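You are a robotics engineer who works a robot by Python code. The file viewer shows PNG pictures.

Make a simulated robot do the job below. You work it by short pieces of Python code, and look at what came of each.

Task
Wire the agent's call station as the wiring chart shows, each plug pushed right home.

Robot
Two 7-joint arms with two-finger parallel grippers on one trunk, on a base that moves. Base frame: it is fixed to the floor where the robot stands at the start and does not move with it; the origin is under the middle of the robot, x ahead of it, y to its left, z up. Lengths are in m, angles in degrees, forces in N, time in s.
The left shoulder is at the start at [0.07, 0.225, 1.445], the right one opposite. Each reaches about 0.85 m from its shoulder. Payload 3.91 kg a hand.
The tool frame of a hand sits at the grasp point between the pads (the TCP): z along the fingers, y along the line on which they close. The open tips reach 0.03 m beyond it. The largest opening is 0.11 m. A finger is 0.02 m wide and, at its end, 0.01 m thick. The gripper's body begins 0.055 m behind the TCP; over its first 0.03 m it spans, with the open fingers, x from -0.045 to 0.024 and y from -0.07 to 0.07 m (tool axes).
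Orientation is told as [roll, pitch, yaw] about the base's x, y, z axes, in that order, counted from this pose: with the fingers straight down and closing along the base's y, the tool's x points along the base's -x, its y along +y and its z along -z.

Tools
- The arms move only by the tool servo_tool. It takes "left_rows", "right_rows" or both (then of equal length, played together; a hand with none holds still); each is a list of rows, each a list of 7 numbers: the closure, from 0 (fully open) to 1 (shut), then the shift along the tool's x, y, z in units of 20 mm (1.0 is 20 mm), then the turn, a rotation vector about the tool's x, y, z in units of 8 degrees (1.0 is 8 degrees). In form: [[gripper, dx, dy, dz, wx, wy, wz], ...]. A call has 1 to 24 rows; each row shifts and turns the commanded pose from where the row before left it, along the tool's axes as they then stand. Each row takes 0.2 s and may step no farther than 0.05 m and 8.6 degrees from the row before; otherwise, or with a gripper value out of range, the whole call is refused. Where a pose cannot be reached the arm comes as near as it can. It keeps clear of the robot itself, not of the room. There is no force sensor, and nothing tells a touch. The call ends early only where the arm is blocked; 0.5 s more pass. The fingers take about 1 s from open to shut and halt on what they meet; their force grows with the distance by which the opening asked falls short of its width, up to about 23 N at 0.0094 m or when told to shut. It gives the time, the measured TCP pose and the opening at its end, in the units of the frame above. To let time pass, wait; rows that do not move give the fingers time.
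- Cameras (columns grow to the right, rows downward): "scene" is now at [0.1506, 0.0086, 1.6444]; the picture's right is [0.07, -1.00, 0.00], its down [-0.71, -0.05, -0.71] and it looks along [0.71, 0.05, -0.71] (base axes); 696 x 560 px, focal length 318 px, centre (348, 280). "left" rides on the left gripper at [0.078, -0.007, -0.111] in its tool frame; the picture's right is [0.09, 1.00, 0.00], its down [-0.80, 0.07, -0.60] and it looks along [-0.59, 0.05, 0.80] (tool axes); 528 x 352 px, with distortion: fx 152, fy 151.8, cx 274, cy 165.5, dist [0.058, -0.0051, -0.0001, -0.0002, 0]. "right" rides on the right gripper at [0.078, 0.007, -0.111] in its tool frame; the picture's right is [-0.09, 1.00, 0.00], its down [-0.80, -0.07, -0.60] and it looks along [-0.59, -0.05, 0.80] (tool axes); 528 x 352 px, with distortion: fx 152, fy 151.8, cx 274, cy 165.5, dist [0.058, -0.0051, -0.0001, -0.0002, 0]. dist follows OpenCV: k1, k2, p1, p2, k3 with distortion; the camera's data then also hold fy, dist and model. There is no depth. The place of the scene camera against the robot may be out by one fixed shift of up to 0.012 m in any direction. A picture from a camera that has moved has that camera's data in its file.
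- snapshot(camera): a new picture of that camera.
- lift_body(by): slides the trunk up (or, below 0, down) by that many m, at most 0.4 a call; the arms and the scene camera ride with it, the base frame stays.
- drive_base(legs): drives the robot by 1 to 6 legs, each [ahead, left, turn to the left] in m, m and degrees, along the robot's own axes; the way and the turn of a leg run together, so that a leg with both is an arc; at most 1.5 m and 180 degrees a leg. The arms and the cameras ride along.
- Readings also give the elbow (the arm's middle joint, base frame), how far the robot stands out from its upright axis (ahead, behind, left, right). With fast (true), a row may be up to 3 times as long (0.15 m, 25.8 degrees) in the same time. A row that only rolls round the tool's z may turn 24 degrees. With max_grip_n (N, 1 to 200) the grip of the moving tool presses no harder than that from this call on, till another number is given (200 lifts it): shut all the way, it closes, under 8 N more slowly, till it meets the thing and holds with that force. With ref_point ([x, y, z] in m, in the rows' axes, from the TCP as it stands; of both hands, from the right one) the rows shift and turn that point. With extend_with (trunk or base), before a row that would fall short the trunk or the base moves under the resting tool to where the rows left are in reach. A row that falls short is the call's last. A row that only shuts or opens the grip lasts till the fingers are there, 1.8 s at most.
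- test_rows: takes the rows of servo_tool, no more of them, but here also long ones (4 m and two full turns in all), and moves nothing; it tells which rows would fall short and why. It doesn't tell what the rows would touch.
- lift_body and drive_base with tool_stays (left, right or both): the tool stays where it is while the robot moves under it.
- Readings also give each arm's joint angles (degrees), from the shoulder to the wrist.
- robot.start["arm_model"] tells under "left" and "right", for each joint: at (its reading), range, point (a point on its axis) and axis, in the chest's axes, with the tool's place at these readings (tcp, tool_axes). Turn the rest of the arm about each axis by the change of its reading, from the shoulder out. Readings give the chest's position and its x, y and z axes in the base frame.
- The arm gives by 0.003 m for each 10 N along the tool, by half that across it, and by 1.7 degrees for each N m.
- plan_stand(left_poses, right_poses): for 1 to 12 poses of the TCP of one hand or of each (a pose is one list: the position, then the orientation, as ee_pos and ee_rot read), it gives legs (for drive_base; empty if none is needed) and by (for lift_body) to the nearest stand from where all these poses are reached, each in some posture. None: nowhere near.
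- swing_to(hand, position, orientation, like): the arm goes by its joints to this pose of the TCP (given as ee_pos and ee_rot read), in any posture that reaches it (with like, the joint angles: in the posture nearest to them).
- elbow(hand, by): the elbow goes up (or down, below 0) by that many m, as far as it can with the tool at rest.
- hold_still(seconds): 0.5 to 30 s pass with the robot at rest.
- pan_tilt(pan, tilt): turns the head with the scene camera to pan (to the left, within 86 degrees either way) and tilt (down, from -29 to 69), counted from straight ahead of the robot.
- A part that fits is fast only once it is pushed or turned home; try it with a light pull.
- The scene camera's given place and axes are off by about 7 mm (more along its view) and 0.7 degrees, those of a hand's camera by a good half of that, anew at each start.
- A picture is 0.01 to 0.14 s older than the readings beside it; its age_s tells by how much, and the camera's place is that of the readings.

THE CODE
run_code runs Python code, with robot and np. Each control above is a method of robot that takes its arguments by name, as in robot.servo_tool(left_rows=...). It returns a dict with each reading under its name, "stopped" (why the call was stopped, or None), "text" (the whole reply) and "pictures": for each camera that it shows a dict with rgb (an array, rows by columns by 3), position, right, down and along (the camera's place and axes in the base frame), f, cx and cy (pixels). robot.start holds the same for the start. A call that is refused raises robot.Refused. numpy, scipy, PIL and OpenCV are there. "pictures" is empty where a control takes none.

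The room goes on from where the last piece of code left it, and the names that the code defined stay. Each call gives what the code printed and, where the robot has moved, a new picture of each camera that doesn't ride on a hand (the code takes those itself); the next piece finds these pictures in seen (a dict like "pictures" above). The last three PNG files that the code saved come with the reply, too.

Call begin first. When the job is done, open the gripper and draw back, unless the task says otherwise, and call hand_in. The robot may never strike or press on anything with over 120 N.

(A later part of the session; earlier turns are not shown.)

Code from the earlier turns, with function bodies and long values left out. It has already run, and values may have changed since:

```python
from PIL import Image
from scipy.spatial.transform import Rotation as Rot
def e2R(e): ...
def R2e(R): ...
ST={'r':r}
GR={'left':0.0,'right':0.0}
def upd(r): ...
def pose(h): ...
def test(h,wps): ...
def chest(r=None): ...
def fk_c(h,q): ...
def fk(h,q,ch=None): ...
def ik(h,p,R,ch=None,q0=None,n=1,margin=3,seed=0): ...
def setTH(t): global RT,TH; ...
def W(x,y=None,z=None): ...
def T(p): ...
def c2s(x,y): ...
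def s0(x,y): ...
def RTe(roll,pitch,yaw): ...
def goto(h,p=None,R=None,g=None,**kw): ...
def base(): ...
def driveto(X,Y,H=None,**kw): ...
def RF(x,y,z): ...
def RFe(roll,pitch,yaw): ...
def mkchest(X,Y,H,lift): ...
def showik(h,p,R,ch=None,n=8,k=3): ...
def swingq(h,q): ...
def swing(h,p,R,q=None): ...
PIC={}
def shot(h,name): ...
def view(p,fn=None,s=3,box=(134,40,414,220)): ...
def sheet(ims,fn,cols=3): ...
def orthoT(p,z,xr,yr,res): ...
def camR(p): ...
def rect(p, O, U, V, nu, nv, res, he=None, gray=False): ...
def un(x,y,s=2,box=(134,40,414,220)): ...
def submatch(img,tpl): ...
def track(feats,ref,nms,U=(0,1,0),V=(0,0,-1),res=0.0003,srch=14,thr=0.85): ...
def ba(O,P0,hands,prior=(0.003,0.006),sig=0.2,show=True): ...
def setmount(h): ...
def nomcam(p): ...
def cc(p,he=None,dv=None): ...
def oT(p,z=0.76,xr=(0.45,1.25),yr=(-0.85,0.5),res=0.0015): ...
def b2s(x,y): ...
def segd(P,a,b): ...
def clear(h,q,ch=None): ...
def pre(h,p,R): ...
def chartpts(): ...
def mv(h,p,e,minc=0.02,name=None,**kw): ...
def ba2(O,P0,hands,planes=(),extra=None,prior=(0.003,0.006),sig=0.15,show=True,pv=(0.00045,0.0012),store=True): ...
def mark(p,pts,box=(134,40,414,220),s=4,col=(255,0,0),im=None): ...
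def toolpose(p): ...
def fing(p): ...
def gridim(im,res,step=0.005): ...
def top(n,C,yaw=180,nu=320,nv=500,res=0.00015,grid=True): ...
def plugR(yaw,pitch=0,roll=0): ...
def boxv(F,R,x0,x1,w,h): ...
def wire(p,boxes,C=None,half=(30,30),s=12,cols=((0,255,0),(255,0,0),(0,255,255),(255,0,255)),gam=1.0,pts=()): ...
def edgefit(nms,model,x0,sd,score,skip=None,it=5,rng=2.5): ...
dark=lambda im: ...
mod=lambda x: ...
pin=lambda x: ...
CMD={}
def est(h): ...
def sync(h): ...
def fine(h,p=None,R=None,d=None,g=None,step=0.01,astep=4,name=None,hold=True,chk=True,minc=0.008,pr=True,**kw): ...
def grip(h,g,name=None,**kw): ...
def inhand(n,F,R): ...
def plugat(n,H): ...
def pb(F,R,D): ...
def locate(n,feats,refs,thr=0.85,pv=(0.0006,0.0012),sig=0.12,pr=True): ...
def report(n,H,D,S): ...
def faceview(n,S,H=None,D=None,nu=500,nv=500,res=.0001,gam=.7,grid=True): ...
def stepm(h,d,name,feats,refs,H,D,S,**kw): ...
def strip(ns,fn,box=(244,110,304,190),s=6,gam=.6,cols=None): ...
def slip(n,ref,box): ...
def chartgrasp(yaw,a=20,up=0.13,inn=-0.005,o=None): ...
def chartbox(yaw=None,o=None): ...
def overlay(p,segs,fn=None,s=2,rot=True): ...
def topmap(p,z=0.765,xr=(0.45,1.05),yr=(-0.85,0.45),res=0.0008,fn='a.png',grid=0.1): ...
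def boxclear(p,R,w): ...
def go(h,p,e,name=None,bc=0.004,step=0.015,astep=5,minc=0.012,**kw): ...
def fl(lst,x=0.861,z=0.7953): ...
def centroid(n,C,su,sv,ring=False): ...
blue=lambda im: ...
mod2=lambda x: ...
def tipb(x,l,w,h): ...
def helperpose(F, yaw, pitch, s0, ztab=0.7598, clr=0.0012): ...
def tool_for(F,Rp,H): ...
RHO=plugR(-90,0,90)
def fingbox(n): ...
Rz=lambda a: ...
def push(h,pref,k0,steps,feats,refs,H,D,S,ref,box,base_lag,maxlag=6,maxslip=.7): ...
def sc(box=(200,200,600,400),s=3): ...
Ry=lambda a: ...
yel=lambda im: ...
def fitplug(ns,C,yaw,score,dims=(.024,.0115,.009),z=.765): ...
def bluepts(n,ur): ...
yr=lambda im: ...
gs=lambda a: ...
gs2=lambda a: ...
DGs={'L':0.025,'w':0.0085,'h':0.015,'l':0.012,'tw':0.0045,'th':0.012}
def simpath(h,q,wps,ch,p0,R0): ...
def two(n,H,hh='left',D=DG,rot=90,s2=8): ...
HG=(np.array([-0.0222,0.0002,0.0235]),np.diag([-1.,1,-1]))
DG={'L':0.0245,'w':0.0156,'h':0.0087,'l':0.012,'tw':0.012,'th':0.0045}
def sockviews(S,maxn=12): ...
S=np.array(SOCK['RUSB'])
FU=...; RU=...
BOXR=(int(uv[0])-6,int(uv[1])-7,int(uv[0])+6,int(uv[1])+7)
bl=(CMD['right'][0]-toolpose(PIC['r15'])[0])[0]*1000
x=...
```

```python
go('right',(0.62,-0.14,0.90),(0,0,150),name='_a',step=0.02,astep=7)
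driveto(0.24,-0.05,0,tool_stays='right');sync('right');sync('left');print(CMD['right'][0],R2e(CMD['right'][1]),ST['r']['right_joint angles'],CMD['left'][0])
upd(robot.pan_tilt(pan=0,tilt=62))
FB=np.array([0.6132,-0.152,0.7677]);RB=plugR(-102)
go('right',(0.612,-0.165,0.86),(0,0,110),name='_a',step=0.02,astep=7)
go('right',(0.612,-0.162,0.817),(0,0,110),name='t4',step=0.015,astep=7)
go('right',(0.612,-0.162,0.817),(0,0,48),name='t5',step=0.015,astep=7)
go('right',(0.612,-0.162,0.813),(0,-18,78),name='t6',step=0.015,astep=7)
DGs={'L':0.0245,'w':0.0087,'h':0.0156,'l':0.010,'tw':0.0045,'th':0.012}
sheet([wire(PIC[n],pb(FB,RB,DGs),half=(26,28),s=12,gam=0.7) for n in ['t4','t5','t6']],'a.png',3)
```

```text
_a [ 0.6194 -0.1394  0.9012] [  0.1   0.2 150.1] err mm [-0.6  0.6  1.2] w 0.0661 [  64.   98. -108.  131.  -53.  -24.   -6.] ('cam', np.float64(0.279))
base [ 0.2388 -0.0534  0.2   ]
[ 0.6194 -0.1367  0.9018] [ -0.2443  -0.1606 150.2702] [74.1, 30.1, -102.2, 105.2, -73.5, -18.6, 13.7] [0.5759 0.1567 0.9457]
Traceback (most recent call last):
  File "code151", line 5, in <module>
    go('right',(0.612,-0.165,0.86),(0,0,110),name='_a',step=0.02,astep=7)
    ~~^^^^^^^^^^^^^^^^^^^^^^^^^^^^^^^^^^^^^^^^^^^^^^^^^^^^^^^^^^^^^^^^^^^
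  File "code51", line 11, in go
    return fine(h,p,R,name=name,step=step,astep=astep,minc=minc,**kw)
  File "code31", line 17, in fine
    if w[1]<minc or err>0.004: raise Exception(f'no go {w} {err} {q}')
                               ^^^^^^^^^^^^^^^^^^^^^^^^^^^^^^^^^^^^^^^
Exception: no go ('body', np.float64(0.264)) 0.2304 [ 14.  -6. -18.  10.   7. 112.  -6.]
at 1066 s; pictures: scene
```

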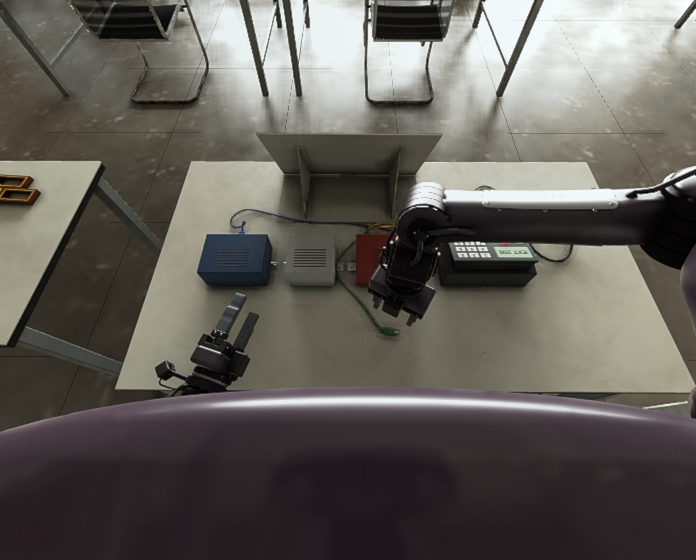

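```python
t=test('right',[(W(0.612,-0.165,0.86),RT@e2R([0,0,110])),(W(0.612,-0.162,0.817),RT@e2R([0,0,110]))]);print(t)
print(chest(), pre('right',W(0.612,-0.165,0.87),RT@e2R([0,0,130])))
if t.startswith('every'):
    go('right',(0.612,-0.165,0.86),(0,0,110),name='_a',step=0.02,astep=7,chk=False)
    go('right',(0.612,-0.162,0.817),(0,0,110),name='t4',step=0.015,astep=7)
    go('right',(0.612,-0.162,0.817),(0,0,48),name='t5',step=0.015,astep=7)
    go('right',(0.612,-0.162,0.813),(0,-18,78),name='t6',step=0.015,astep=7)
    DGs={'L':0.0245,'w':0.0087,'h':0.0156,'l':0.010,'tw':0.0045,'th':0.012}
    sheet([wire(PIC[n],pb(FB,RB,DGs),half=(26,28),s=12,gam=0.7) for n in ['t4','t5','t6']],'a.png',3)
```

```text
every row is in reach
(array([0.2406, 0.0725, 1.3221]), array([[ 0.875 , -0.484 ,  0.002 ],
       [ 0.484 ,  0.8751,  0.002 ],
       [-0.0027, -0.0008,  1.    ]])) (('body', np.float64(0.263)), np.float64(0.2256), array([ 16.,  -4., -24.,  10., -11., 112.,  -4.]))
STOPPED: stopped in row 18 (right hand): the arm was blocked; the commanded pose is now the measured one
  !! stopped in row 18 (right hand): the arm was blocked; the commanded pose is now the measured one
_a [ 0.6724 -0.073   0.8159] [173.7 -31.2  49.6] err mm [ 60.4  92.  -44.1] w 0.0661 [ 13.  35. -69.  61.  29.  83. -17.] ('cam', np.float64(0.26))
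Traceback (most recent call last):
  File "code152", line 5, in <module>
    go('right',(0.612,-0.162,0.817),(0,0,110),name='t4',step=0.015,astep=7)
    ~~^^^^^^^^^^^^^^^^^^^^^^^^^^^^^^^^^^^^^^^^^^^^^^^^^^^^^^^^^^^^^^^^^^^^^
  File "code51", line 11, in go
    return fine(h,p,R,name=name,step=step,astep=astep,minc=minc,**kw)
  File "code31", line 17, in fine
    if w[1]<minc or err>0.004: raise Exception(f'no go {w} {err} {q}')
                               ^^^^^^^^^^^^^^^^^^^^^^^^^^^^^^^^^^^^^^^
Exception: no go ('body', np.float64(0.209)) 0.2355 [ 13.  -8. -14.   9.  15. 112.   3.]
at 1072 s; pictures: scene
```

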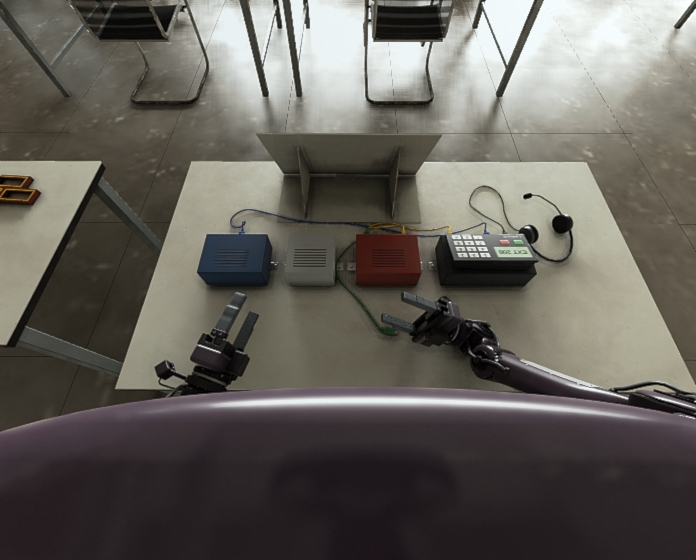

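```python
import types,builtins
used=set()
def names(co):
    s=set(co.co_names)
    for k in co.co_consts:
        if isinstance(k,types.CodeType): s|=names(k)
    return s
for k,v in list(globals().items()):
    if isinstance(v,types.FunctionType) and v.__globals__ is globals():
        for n in names(v.__code__):
            if n in globals() and not callable(globals()[n]) and not isinstance(globals()[n],types.ModuleType): used.add((n,k))
d={}
for n,k in used:d.setdefault(n,[]).append(k)
print(d)
print(ST['r']['text'])
```

```text
{'ST': ['chest', 'upd', 'go', 'base', 'grip', 'RF', 'RFe', 'fine', 'shot', 'pre', 'mv', 'pose', 'push'], 'CH': ['chartbox', 'chartgrasp', 'chartpts'], 'PIC': ['plugat', 'fingbox', 'ba', 'edgefit', 'top', 'locate', 'track', 'sockviews', 'two', 'setmount', 'inhand', 'stepm', 'faceview', 'push', 'ba2', 'centroid', 'bluepts', 'slip', 'shot', 'strip'], 'HE': ['cc', 'ba', 'ba2'], 'RT': ['orthoT', 'mv', 'fine', 'T', 'clear', 'edgefit', 'RTe', 'locate', 'rect', 'toolpose', 'ba2', 'overlay', 'topmap', 'W', 'wire', 'setTH', 'simpath'], 'x': ['ba2', 'ba', 'edgefit', 'locate'], 'BOX': ['boxclear'], 'roll': ['edgefit'], 'AM': ['ik', 'fk_c'], 'CMD': ['go', 'push', 'grip', 'sync', 'fine', 'stepm'], 'TH': ['setTH', 'base', 'mkchest'], 'robot': ['swing', 'driveto', 'play', 'grip', 'test', 'fine', 'f', 'shot', 'snap', 'mv', 'swingq'], 'BL': ['nomcam'], 'RB': ['R2e', 'e2R'], 'GR': ['_goto', 'grip', 'test', 'fine'], 'MOUNT': ['nomcam', 'setmount', 'toolpose'], 'BE': ['wire']}
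time_s: 1071.6
left_ee_pos: [0.428, 0.4155, 0.9467]
left_ee_rot: [89.9, -0.1, -78.8]
left_gripper_width: 0.0771
left_joint angles: [-4.2, 61.6, -82.8, 110.3, 72.4, 12.3, -50.1]
left_elbow: [0.0549, 0.5165, 1.1609]
right_ee_pos: [0.6158, 0.1592, 0.8884]
right_ee_rot: [-116.0, -16.7, -153.9]
right_gripper_width: 0.0661
right_joint angles: [13.1, 35.1, -69.0, 60.9, 29.1, 83.1, -17.4]
right_elbow: [0.5408, -0.2009, 1.0757]
trunk travel left (down, up): [-0.818, 0.122]
robot x, y, heading: [0.235, 0.0682, 29.0]
stands out: [0.452, 0.265, 0.55, 0.456]
chest position: [0.2394, 0.0721, 1.3228]
chest axes: [[0.8751, 0.484, -0.0019], [-0.484, 0.8751, -0.0003], [0.0015, 0.0012, 1.0]]
head pan, tilt: [-0.1, 61.9]
at 1072 s; pictures: none, as the robot has not moved
```

```python
RPB=plugR(-102)
RB=np.diag([-1.,1,-1])
def e2R(e): return Rot.from_euler('xyz',e,degrees=True).as_matrix()@np.diag([-1.,1,-1])
def R2e(R): return Rot.from_matrix(R@np.diag([-1.,1,-1])).as_euler('xyz',degrees=True)
sync('right');sync('left')
p,R=CMD['right'];print(p,R,R2e(R),T(pose('right')[0]),CMD['left'][0],R2e(CMD['left'][1]))
pp,RR,pts=fk('right',ST['r']['right_joint angles']);print(T(pp),(pts@RT).round(3))
for nm,v in dict(cam=[0.078,0.007,-0.111],camout=[0.1,0.007,-0.12],b1=[0.024,0.1,-0.1],b2=[0.024,-0.1,-0.1],b3=[-0.045,0.1,-0.1],b4=[-0.045,-0.1,-0.1],f1=[0,0.043,0.03],f2=[0,-0.043,0.03]).items(): print(nm,(p+R@v).round(3))
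shot('right','u0');shot('scene','u0s');shot('left','u0l')
Image.fromarray(PIC['u0s']['rgb']).crop((330,200,696,440)).resize((1464,960),Image.BICUBIC).save('a.png')
sheet([view(PIC[n],s=1.8,box=(0,0,528,352)) for n in ['u0','u0l']],'b.png',2)
```

```text
[ 0.6167 -0.1574  0.8877] [[ 0.957  -0.237   0.1675]
 [-0.0451  0.4486  0.8926]
 [-0.2867 -0.8617  0.4186]] [-115.9086  -16.6595  177.3028] [ 0.6163 -0.1572  0.8884] [0.5761 0.1571 0.9464] [  89.9133   -0.1163 -107.6839]
[ 0.614  -0.158   0.8898] [[ 0.311 -0.209  1.323]
 [ 0.311 -0.279  1.323]
 [ 0.328 -0.331  1.251]
 [ 0.376 -0.436  1.075]
 [ 0.518 -0.342  0.845]
 [ 0.582 -0.327  0.809]
 [ 0.592 -0.278  0.833]]
cam [ 0.671 -0.257  0.813]
camout [ 0.691 -0.266  0.803]
b1 [ 0.599 -0.203  0.753]
b2 [ 0.647 -0.293  0.925]
b3 [ 0.533 -0.2    0.773]
b4 [ 0.581 -0.29   0.945]
f1 [ 0.612 -0.111  0.863]
f2 [ 0.632 -0.15   0.937]
at 1072 s; pictures: a.png, b.png
```

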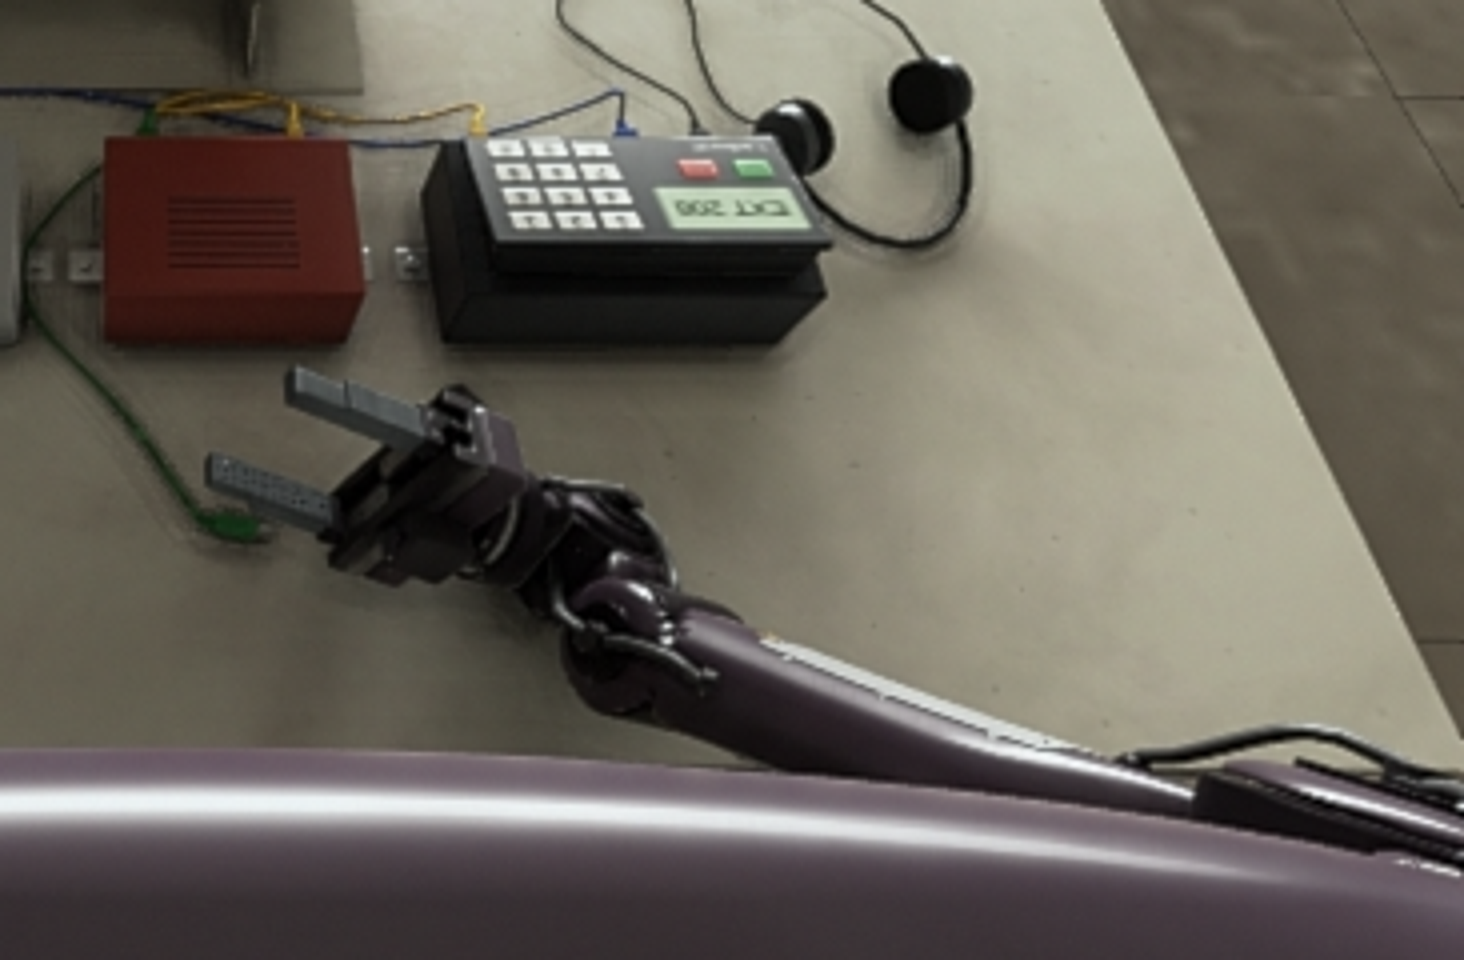

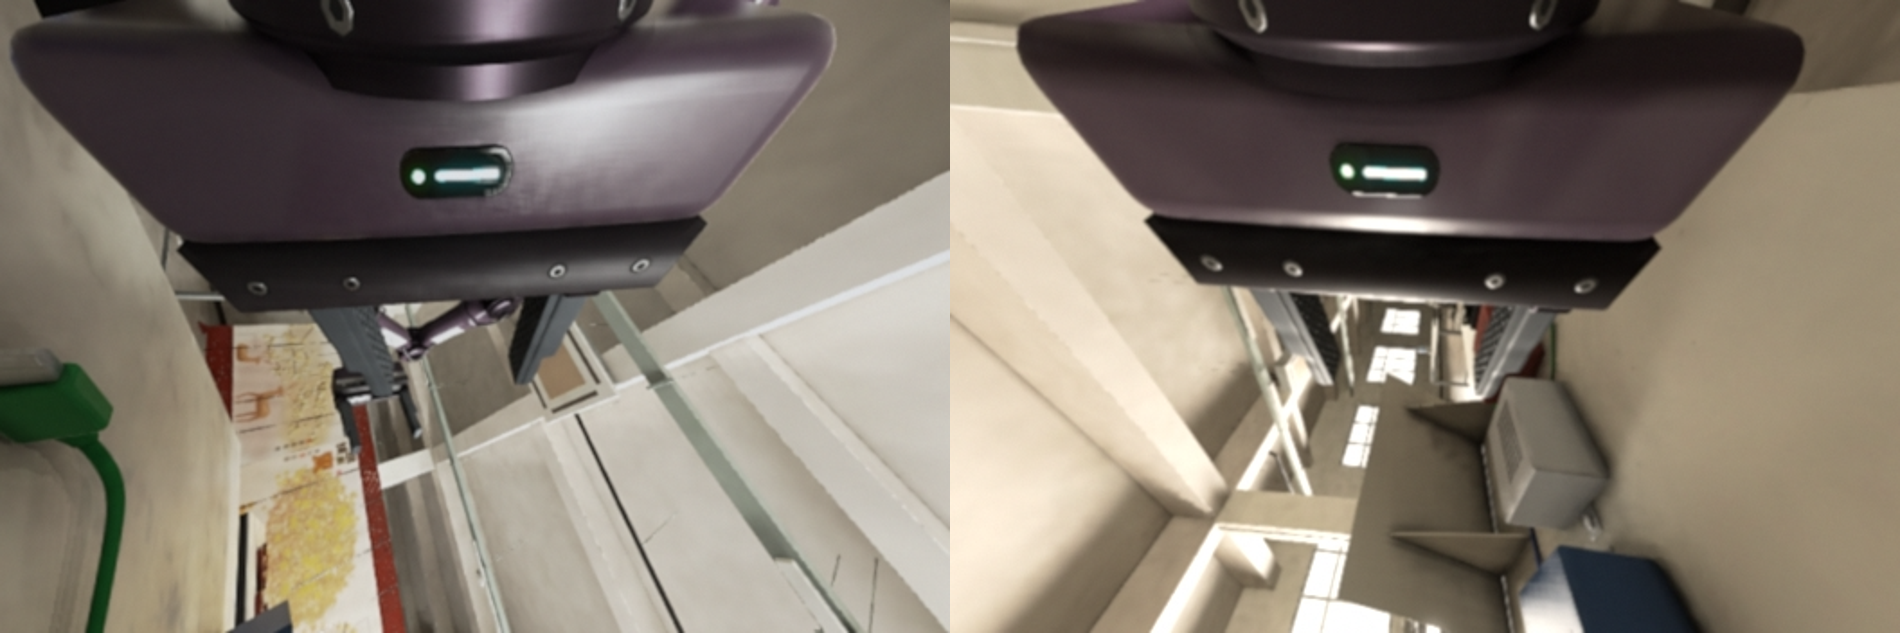

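```python
upd(robot.lift_body(by=0.10));sync('right');sync('left')
p,R=CMD['right'];print(p,R2e(R),ST['r']['right_joint angles'])
print(test('right',[(W(0.62,-0.14,1.01),RT@e2R([0,0,150]))]))
ch=chest()
q=ST['r']['right_joint angles'];Rg=e2R([0,0,150]);rv=Rot.from_matrix(R.T@Rg).as_rotvec();print(np.degrees(np.linalg.norm(rv)))
_=simpath('right',q,[(p+(np.array([0.62,-0.14,1.01])-p)*s,R@Rot.from_rotvec(rv*s).as_matrix()) for s in (.25,.5,.75,1)],ch,p,R)
```

```text
[ 0.6174 -0.157   0.9878] [-115.9101  -16.7168  177.3251] [13.1, 35.2, -69.2, 60.9, 29.7, 83.0, -16.9]
every row is in reach
114.74179446898687
right [ 0.618 -0.153  0.993] [-86. -19. 168.] err 0.0000 lim 0.46 [ 16.  54. -66.  89. -11.  47. -44.] elbow [ 0.37 -0.51  1.24] wrist [ 0.58 -0.34  1.01] ('cam', np.float64(0.301))
right [ 0.619 -0.149  0.999] [-56. -16. 159.] err 0.0000 lim 0.49 [ 17.  59. -55. 106. -32.  11. -42.] elbow [ 0.37 -0.53  1.26] wrist [ 0.59 -0.31  1.1 ] ('cam', np.float64(0.295))
right [ 0.619 -0.144  1.004] [-27.  -9. 152.] err 0.0000 lim 0.64 [ 43.  54. -73. 113. -52. -17. -19.] elbow [ 0.45 -0.51  1.29] wrist [ 0.6  -0.23  1.17] ('cam', np.float64(0.296))
right [ 0.62 -0.14  1.01] [  0.   0. 150.] err 0.0000 lim 0.83 [  84.   28. -112.  107.  -67.  -12.   18.] elbow [ 0.58 -0.4   1.38] wrist [ 0.62 -0.14  1.2 ] ('cam', np.float64(0.295))
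at 1073 s; pictures: scene
```

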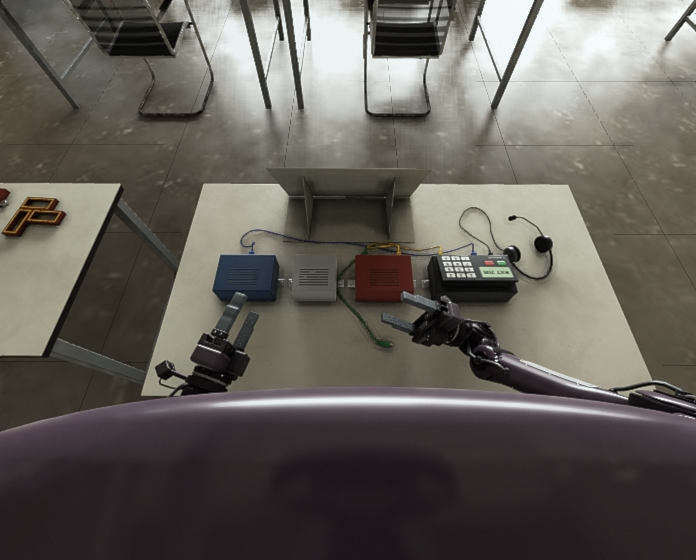

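```python
go('right',(0.62,-0.14,1.01),(0,0,150),name='_a',step=0.02,astep=5)
assert abs(R2e(est('right')[1])[0])<2
upd(robot.lift_body(by=-0.095));sync('right');sync('left');print(CMD['right'][0],R2e(CMD['right'][1]),CMD['left'][0],chest()[0][2]-1.445)
go('right',(0.612,-0.165,0.86),(0,0,110),name='_a',step=0.02,astep=7)
go('right',(0.612,-0.162,0.817),(0,0,110),name='t4',step=0.015,astep=7)
DGs={'L':0.0245,'w':0.0087,'h':0.0156,'l':0.010,'tw':0.0045,'th':0.012}
sheet([wire(PIC[n],pb(FB,RPB,DGs)+fingbox(n),half=(50,40),s=10,gam=0.7) for n in ['t4']],'a.png',1)
```

```text
_a [ 0.6183 -0.1407  1.0102] [ -0.1   0.2 149.9] err mm [-1.7 -0.7  0.2] w 0.0661 [  77.   31. -104.  107.  -74.  -17.   16.] ('cam', np.float64(0.3))
[ 0.6183 -0.1413  0.9154] [  0.0153   0.212  149.8864] [0.5771 0.1567 0.9528] -0.11660000000000004
_a [ 0.6116 -0.1658  0.8587] [  0.3  -0.1 110.2] err mm [-0.4 -0.8 -1.3] w 0.0661 [  70.   34. -106.  102.  -66.  -22.   46.] ('body', np.float64(0.298))
t4 [ 0.6116 -0.1618  0.817 ] [  0.3  -0.1 110.2] err mm [-0.4  0.2 -0. ] w 0.0661 [  65.   31. -108.   96.  -61.  -24.   42.] ('body', np.float64(0.285))
at 1085 s; pictures: scene, a.png
```

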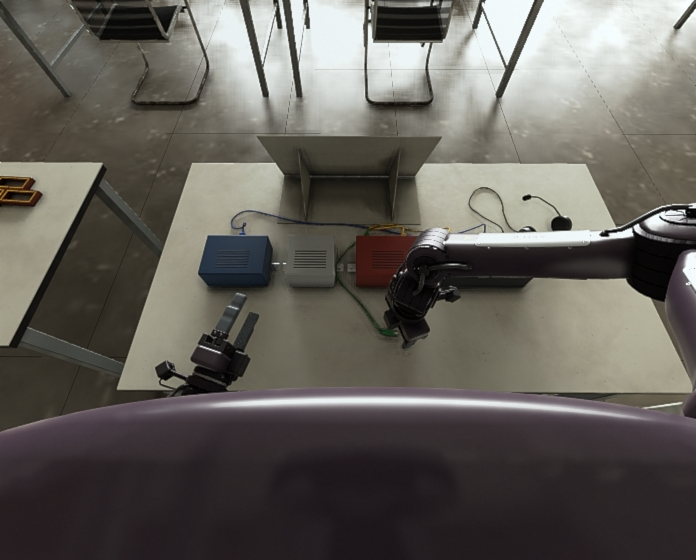

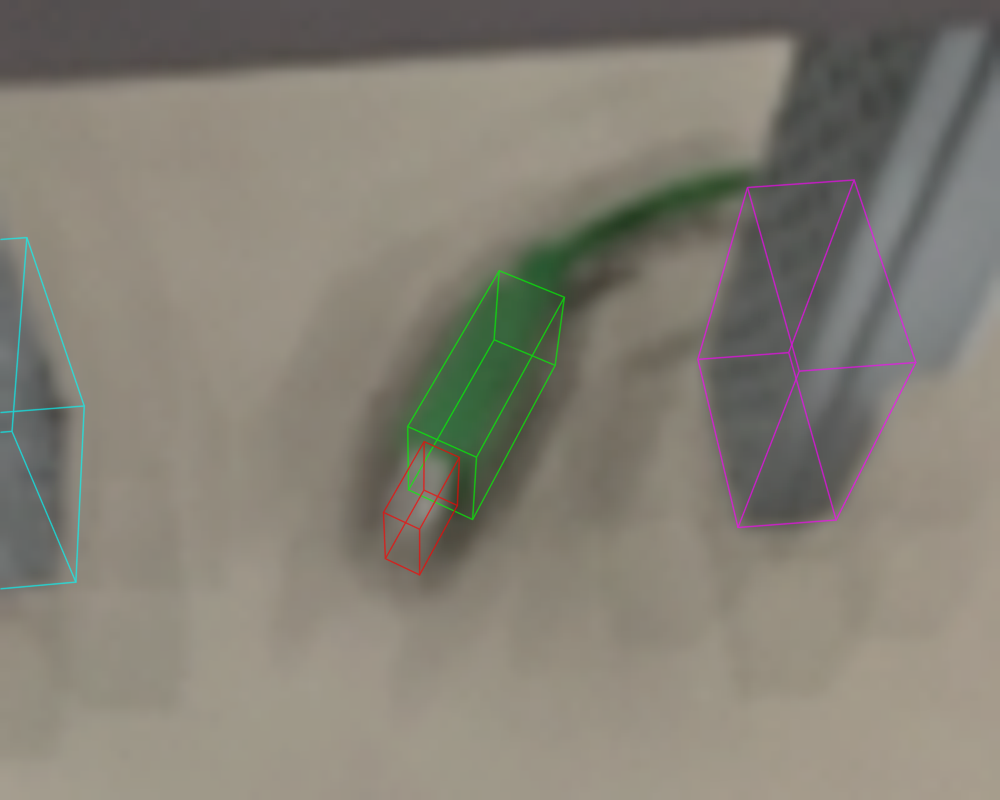

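```python
go('right',(0.612,-0.162,0.813),(0,-18,78),name='t6',step=0.015,astep=7)
grip('right',0.78)
ph,Rh=helperpose(FB,-102,-18,-0.0115,clr=0.0012);print(ph,R2e(Rh))
fine('right',ph+[0,0,0.010],Rh,name='t7',step=0.006)
e=toolpose(PIC['t7'])[0]-CMD['right'][0]
fine('right',ph+[0,0,0.003]-e*0.7,Rh,name='t8',step=0.004)
print(inhand('t8',FB,RPB))
sheet([wire(PIC[n],pb(FB,RPB,DGs)+fingbox(n),half=(26,30),s=12,gam=0.7) for n in ['t6','t7','t8']],'a.png',3)
```

```text
t6 [ 0.6121 -0.1632  0.8128] [  0.3 -18.2  77.9] err mm [ 0.1 -1.2 -0.2] w 0.0661 [  56.   46. -101.  101.  -41.  -19.   54.] ('body', np.float64(0.279))
 [ 0.6126 -0.1632  0.8119] err mm [ 0.6 -1.2 -1.1] w 0.0243
[ 0.6117 -0.1591  0.7926] [  0. -18.  78.]
t7 [ 0.6113 -0.1595  0.8018] [  0.4 -18.2  77.9] err mm [-0.4 -0.4 -0.9] w 0.0243 [  55.   44. -101.   99.  -40.  -19.   53.] ('body', np.float64(0.275))
t8 [ 0.6117 -0.1596  0.7957] [  0.4 -18.2  77.9] err mm [-0.2 -0.7 -0.6] w 0.0243 [  54.   44. -102.   98.  -39.  -19.   52.] ('body', np.float64(0.272))
(array([ 0.0014, -0.    ,  0.029 ]), array([[ 0.9501, -0.0022, -0.3119],
       [-0.0003, -1.    ,  0.006 ],
       [-0.3119, -0.0056, -0.9501]]))
at 1092 s; pictures: scene, a.png
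```

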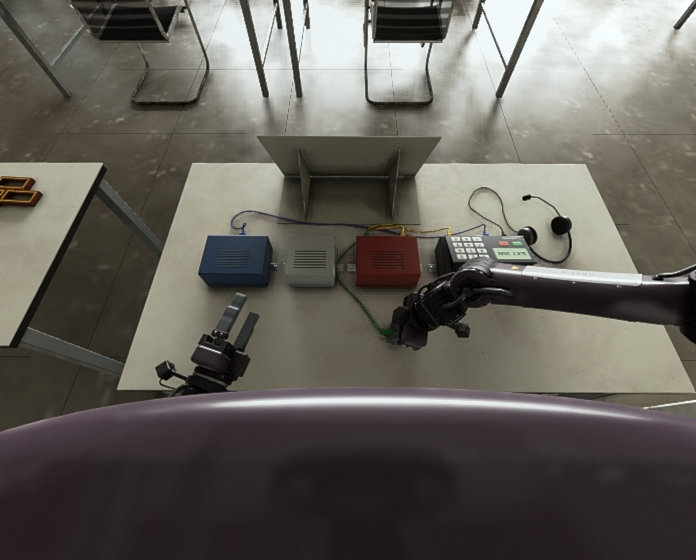

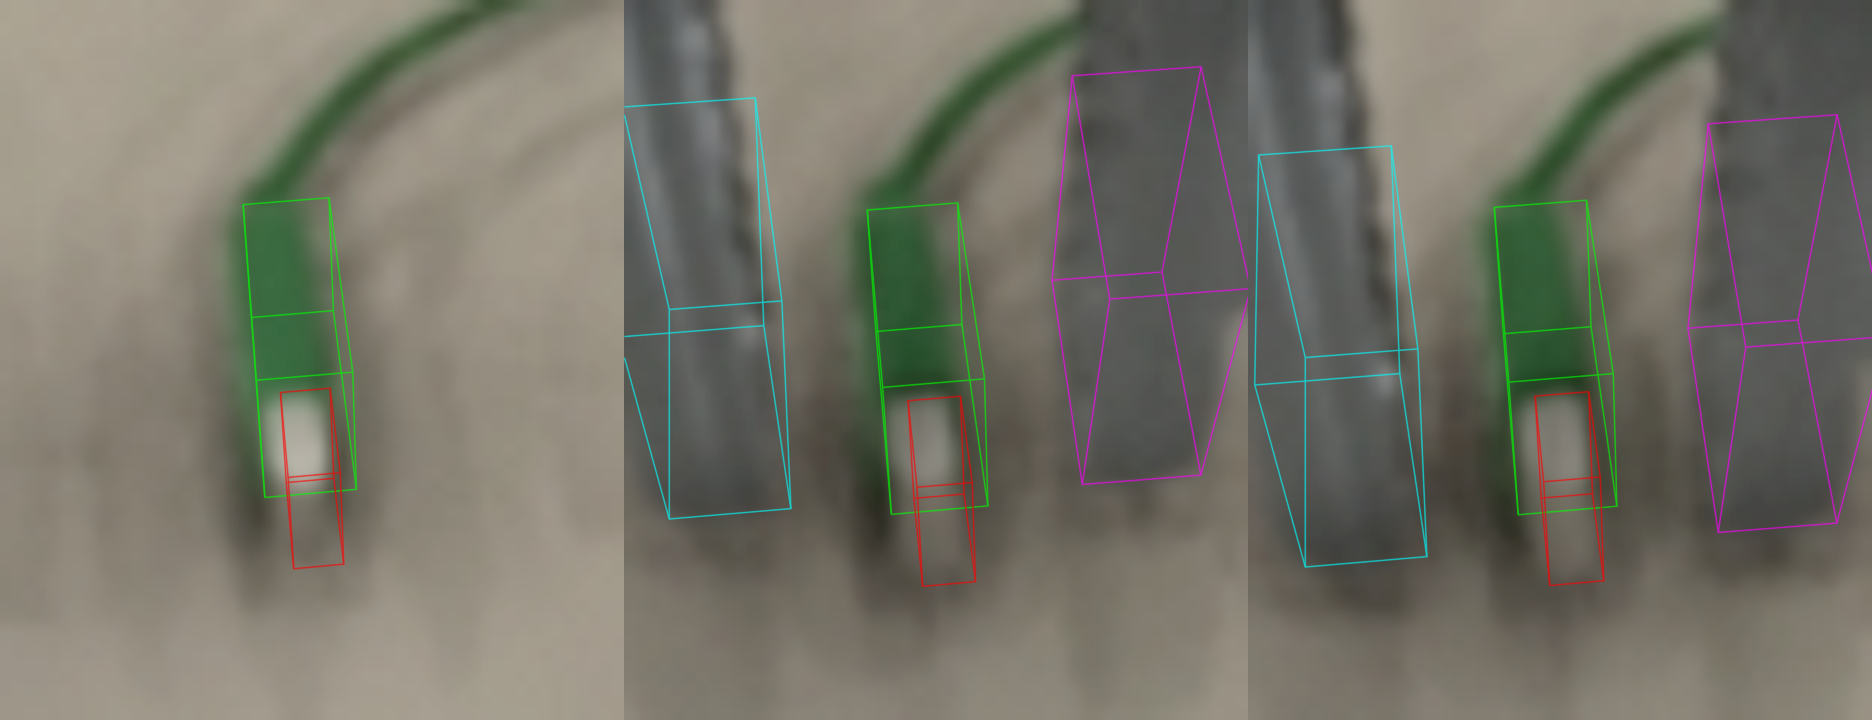

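```python
FB=FB+np.array([-0.0009,0.0002,0])
fine('right',d=[-0.0008,0.0002,-0.003],name='t9',step=0.003)
grip('right',0.88);grip('right',1.0,'t10')
HhB=inhand('t10',FB,RPB);print(HhB)
fine('right',d=[0,0.002,0.03],name='t11',step=0.008)
sheet([wire(PIC[n],pb(*(plugat(n,HhB) if n=='t11' else (FB,RPB)),DGs),half=(26,30),s=12,gam=0.6) for n in ['t9','t10','t11']],'a.png',3)
```

```text
t9 [ 0.6105 -0.16    0.7924] [  0.4 -18.2  77.8] err mm [-0.7 -1.3 -0.8] w 0.0243 [  54.   44. -102.   97.  -38.  -19.   52.] ('body', np.float64(0.272))
 [ 0.6111 -0.1603  0.7926] err mm [-0.1 -1.6 -0.6] w 0.0134
t10 [ 0.6111 -0.1593  0.7927] err mm [-0.  -0.7 -0.5] w 0.008
(array([0.0005, 0.0003, 0.0261]), array([[ 0.9504, -0.0013, -0.3111],
       [-0.0002, -1.    ,  0.0036],
       [-0.3111, -0.0033, -0.9504]]))
t11 [ 0.6102 -0.1586  0.8214] [  0.2 -18.1  77.8] err mm [-1.  -1.9 -1.8] w 0.008 [  58.   46. -102.  103.  -42.  -20.   56.] ('body', np.float64(0.286))
at 1098 s; pictures: scene, a.png
```

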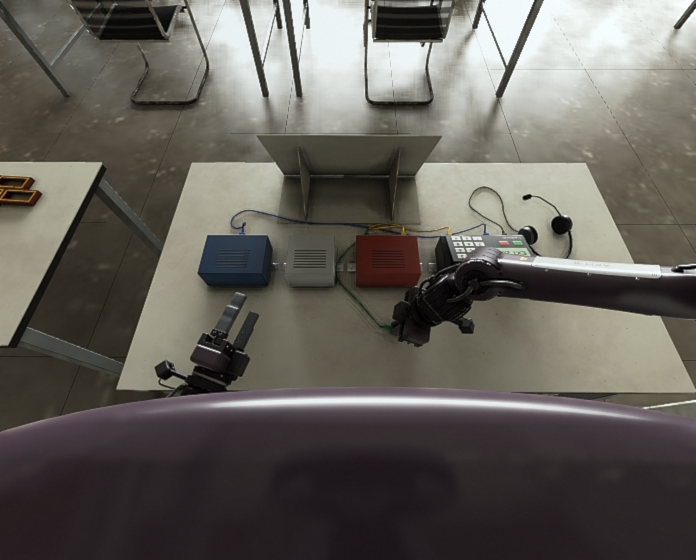

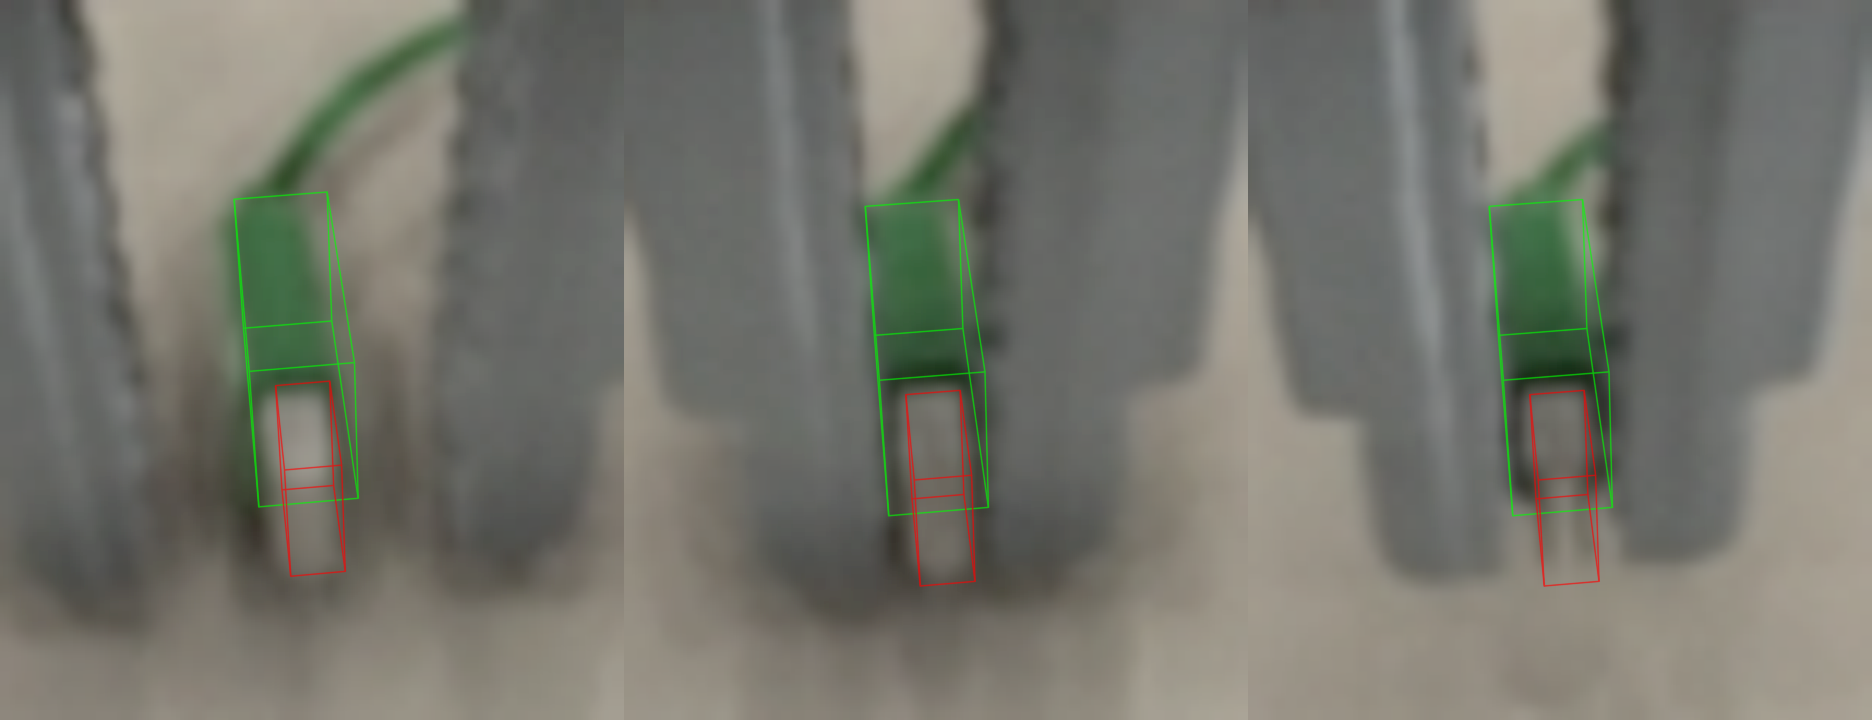

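```python
FH2=np.array([0.66,-0.10,0.90])
p,R=tool_for([0.645,-0.12,0.87],plugR(-95),HhB);go('right',p,R,name='_a',step=0.015,astep=6)
p,R=tool_for(FH2,plugR(-90,0,45),HhB);print(p,R2e(R));go('right',p,R,name='_a',step=0.015,astep=6)
p,R=tool_for(FH2,RHO,HhB);print(p,R2e(R));go('right',p,R,name='t12',step=0.015,astep=6)
print(plugat('t12',HhB))
sync('left');GR['left']=0.62
print(test('left',[(W(0.62,0.15,0.99),RT@e2R([45,0,-100])),(W(0.64,0.10,0.99),RT@e2R([0,0,-90]))]))
go('left',(0.62,0.15,0.99),(45,0,-100),name='_a',step=0.02,astep=6)
go('left',(0.64,0.10,0.99),(0,0,-90),name='_a',step=0.02,astep=6)
```

```text
_a [ 0.646  -0.1279  0.8947] [  0.4 -18.1  84.7] err mm [ 1.2 -0.3 -0.3] w 0.008 [ 66.  42. -96. 104. -56. -14.  60.] ('body', np.float64(0.255))
[ 0.6426 -0.1076  0.918 ] [-46.2548 -12.7607 102.9804]
_a [ 0.6428 -0.1076  0.9174] [-46.1 -12.7 102.9] err mm [ 0.2  0.  -0.5] w 0.008 [  65.   45. -125.  121.   22.  -54.    3.] ('fing', np.float64(0.308))
[ 0.635  -0.1076  0.9004] [-89.8089  -0.0733 108.125 ]
t12 [ 0.6346 -0.1076  0.8996] [-89.6  -0.2 108.1] err mm [-0.4 -0.  -0.8] w 0.008 [  25.   30. -113.   87.   84.  -11.  -50.] ('fing', np.float64(0.307))
(array([ 0.6596, -0.1   ,  0.8991]), array([[-0.    ,  0.0036, -1.    ],
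       [-1.    , -0.0018,  0.    ],
       [-0.0018,  1.    ,  0.0036]]))
every row is in reach
_a [0.6192 0.1487 0.99  ] [ 45.    0.1 -99.9] err mm [-0.8 -1.3 -0. ] w 0.042 [ 14.  81. -66. 140.  10. -51. -20.] ('fing', np.float64(0.343))
_a [0.641  0.0988 0.9899] [  0.1   0.3 -89.8] err mm [ 1.  -1.2 -0.1] w 0.042 [ 80.  43. -93. 114. -84. -11.  70.] ('body', np.float64(0.26))
at 1110 s; pictures: scene
```

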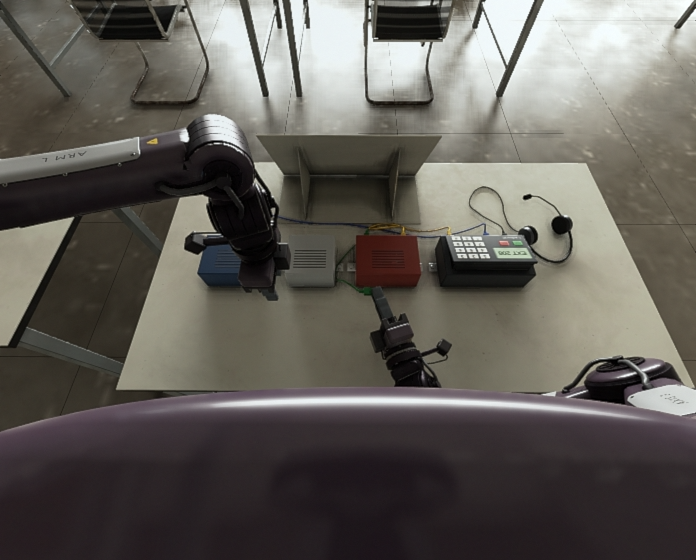

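```python
DG={'L':0.0235,'w':0.0156,'h':0.0087,'l':0.010,'tw':0.012,'th':0.0045}
go('left',(0.66,-0.04,0.975),(0,0,-90),name='_a',step=0.02,astep=6)
grip('left',0.72)
go('left',(0.6597,-0.073,0.955),(0,0,-90),name='v0',step=0.01,astep=6);ims=two('v0',HhB,hh='right',D=DG,rot=-90)
fine('left',(0.6597,-0.0755,0.938),name='v1',step=0.006);ims+=two('v1',HhB,hh='right',D=DG,rot=-90)
sheet(ims,'a.png',2)
```

```text
_a [ 0.6606 -0.0408  0.9739] [  0.1   0.1 -89.9] err mm [ 0.6 -0.8 -1.1] w 0.042 [  92.   14. -109.   98.  -71.   -0.   84.] ('body', np.float64(0.239))
 [ 0.6607 -0.0408  0.9736] err mm [ 0.7 -0.8 -1.4] w 0.0308
v0 [ 0.6608 -0.0732  0.9528] [  0.    0.2 -89.9] err mm [ 1.1 -0.2 -2.2] w 0.0308 [  89.    7. -110.   91.  -70.   -1.   84.] ('body', np.float64(0.236))
  inhand [-0.0279 -0.0013  0.0529]
v1 [ 0.6599 -0.0747  0.9373] [ -0.    0.2 -89.9] err mm [ 0.2  0.8 -0.7] w 0.0308 [  88.    6. -111.   89.  -69.   -2.   83.] ('body', np.float64(0.236))
  inhand [-0.0263 -0.0004  0.0374]
at 1118 s; pictures: scene, a.png
```

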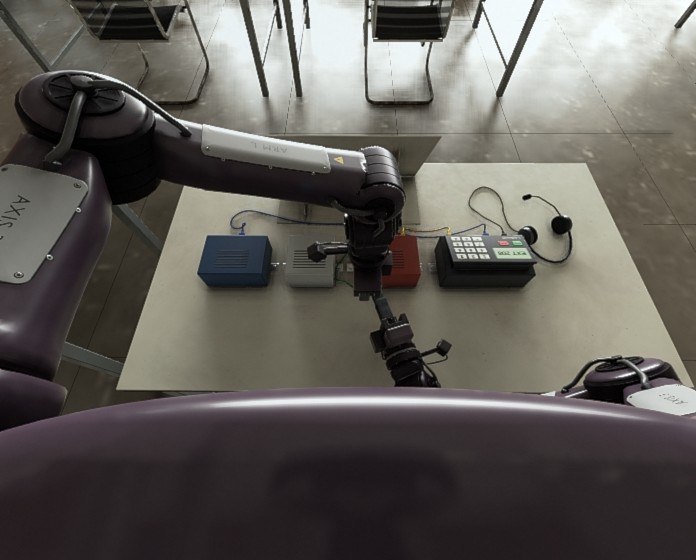

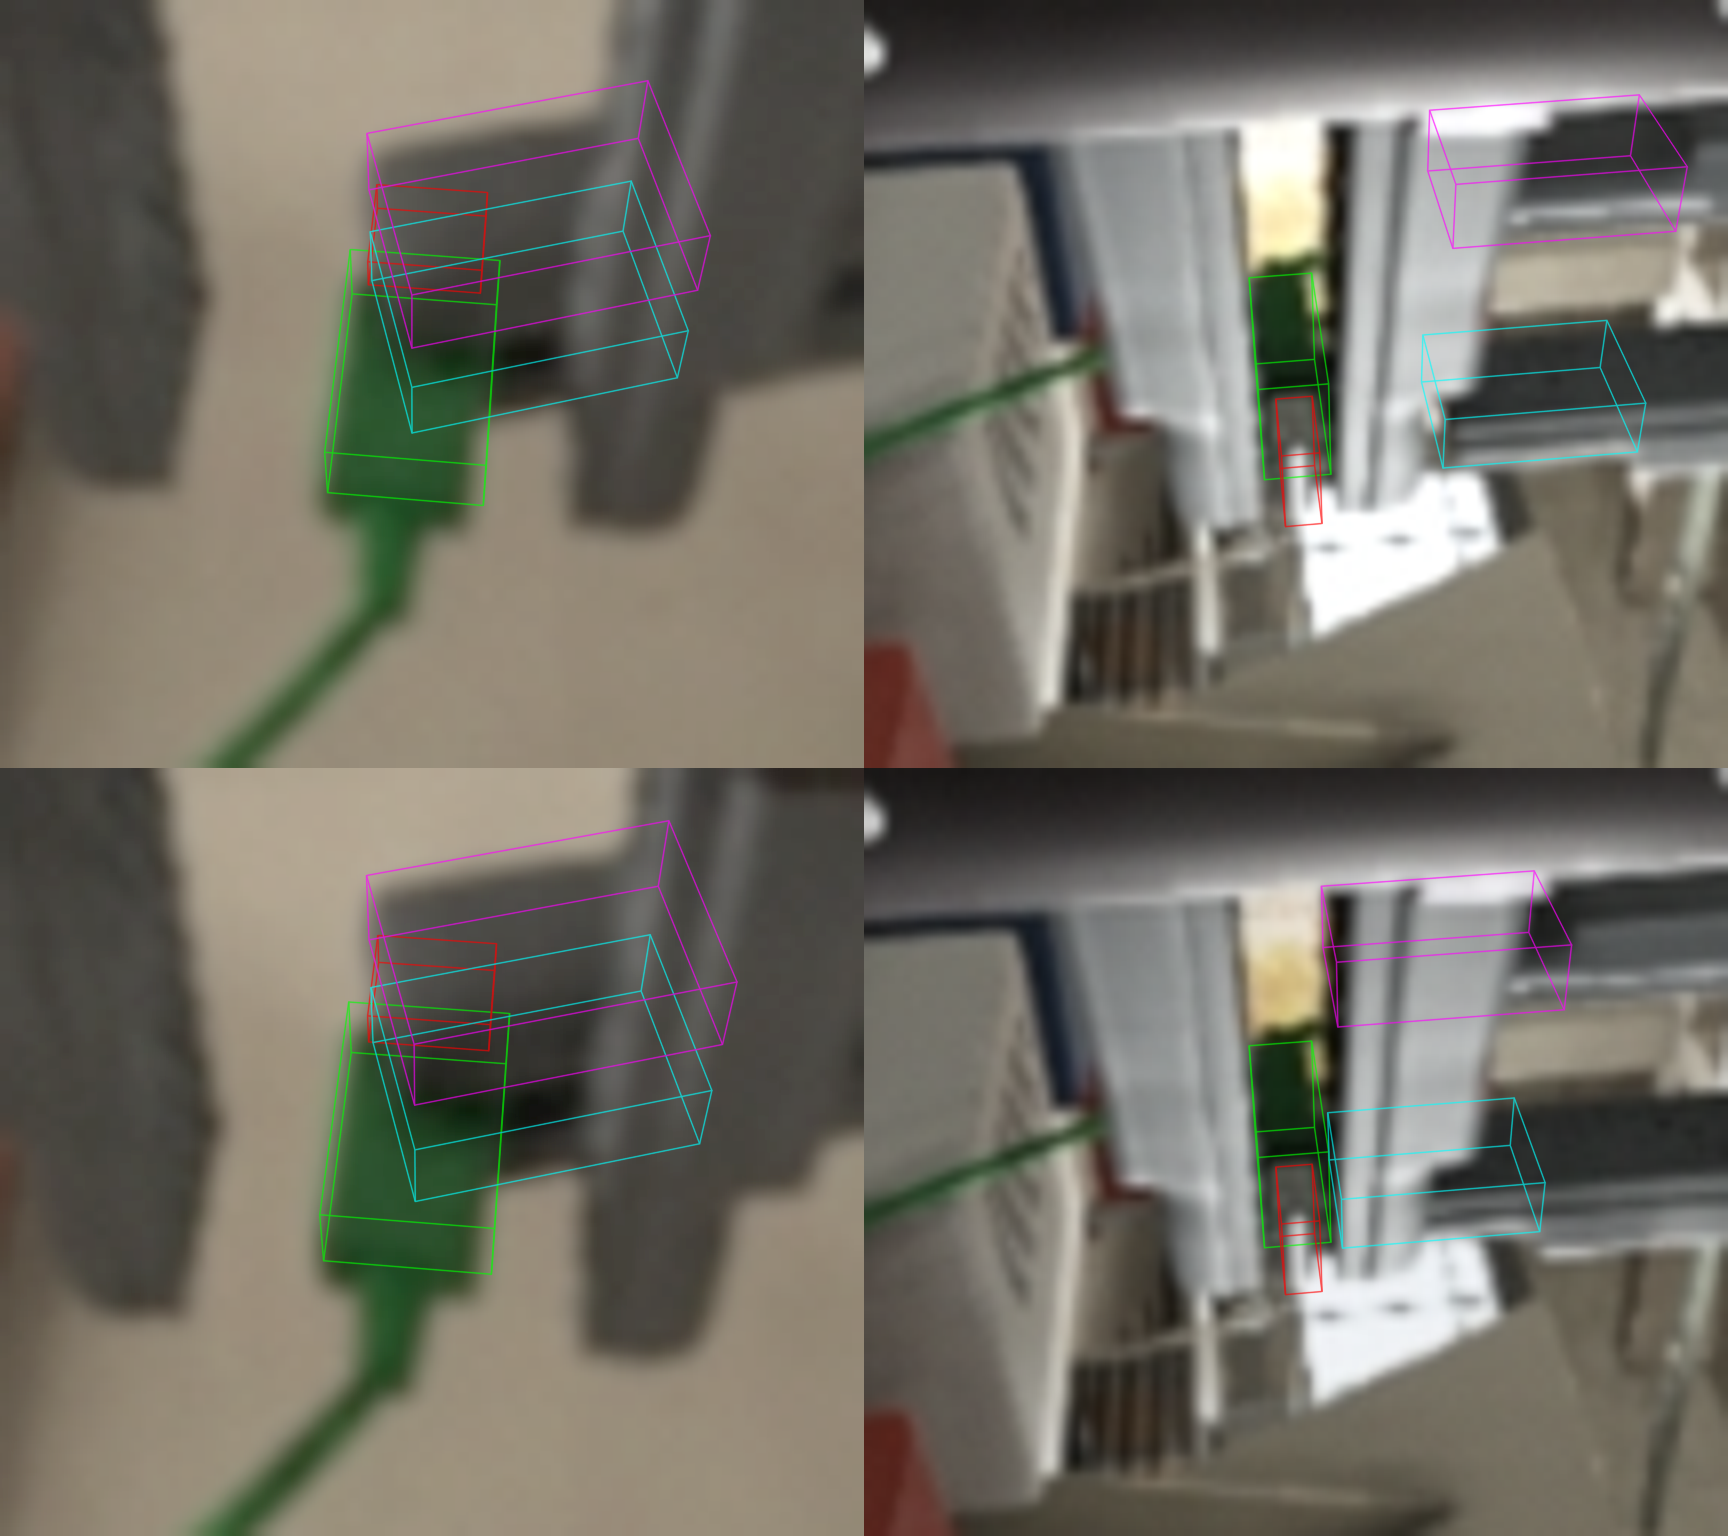

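```python
fine('left',d=[0,-0.0005,-0.014],name='v2',step=0.004)
fine('left',d=[0,-0.0022,0],name='v3',step=0.003);ims=two('v3',HhB,hh='right',D=DG,rot=-90)
grip('left',0.82);grip('left',1.0,'v4');ims+=two('v4',HhB,hh='right',D=DG,rot=-90)
sheet(ims,'a.png',2)
```

```text
v2 [ 0.6595 -0.0759  0.9225] [ -0.    0.2 -89.9] err mm [-0.2  0.1 -1.5] w 0.0308 [  86.    6. -112.   88.  -68.   -3.   82.] ('body', np.float64(0.236))
v3 [ 0.6603 -0.0786  0.9235] [ -0.1   0.2 -89.9] err mm [ 0.6 -0.4 -0.5] w 0.0308 [  86.    5. -112.   87.  -68.   -3.   82.] ('body', np.float64(0.235))
  inhand [-0.0224 -0.0008  0.0235]
 [ 0.6604 -0.0783  0.9237] err mm [ 0.7 -0.1 -0.3] w 0.0198
v4 [ 0.6603 -0.078   0.9224] err mm [ 0.6  0.2 -1.6] w 0.0149
  inhand [-0.0229 -0.0003  0.0225]
at 1124 s; pictures: scene, a.png
```

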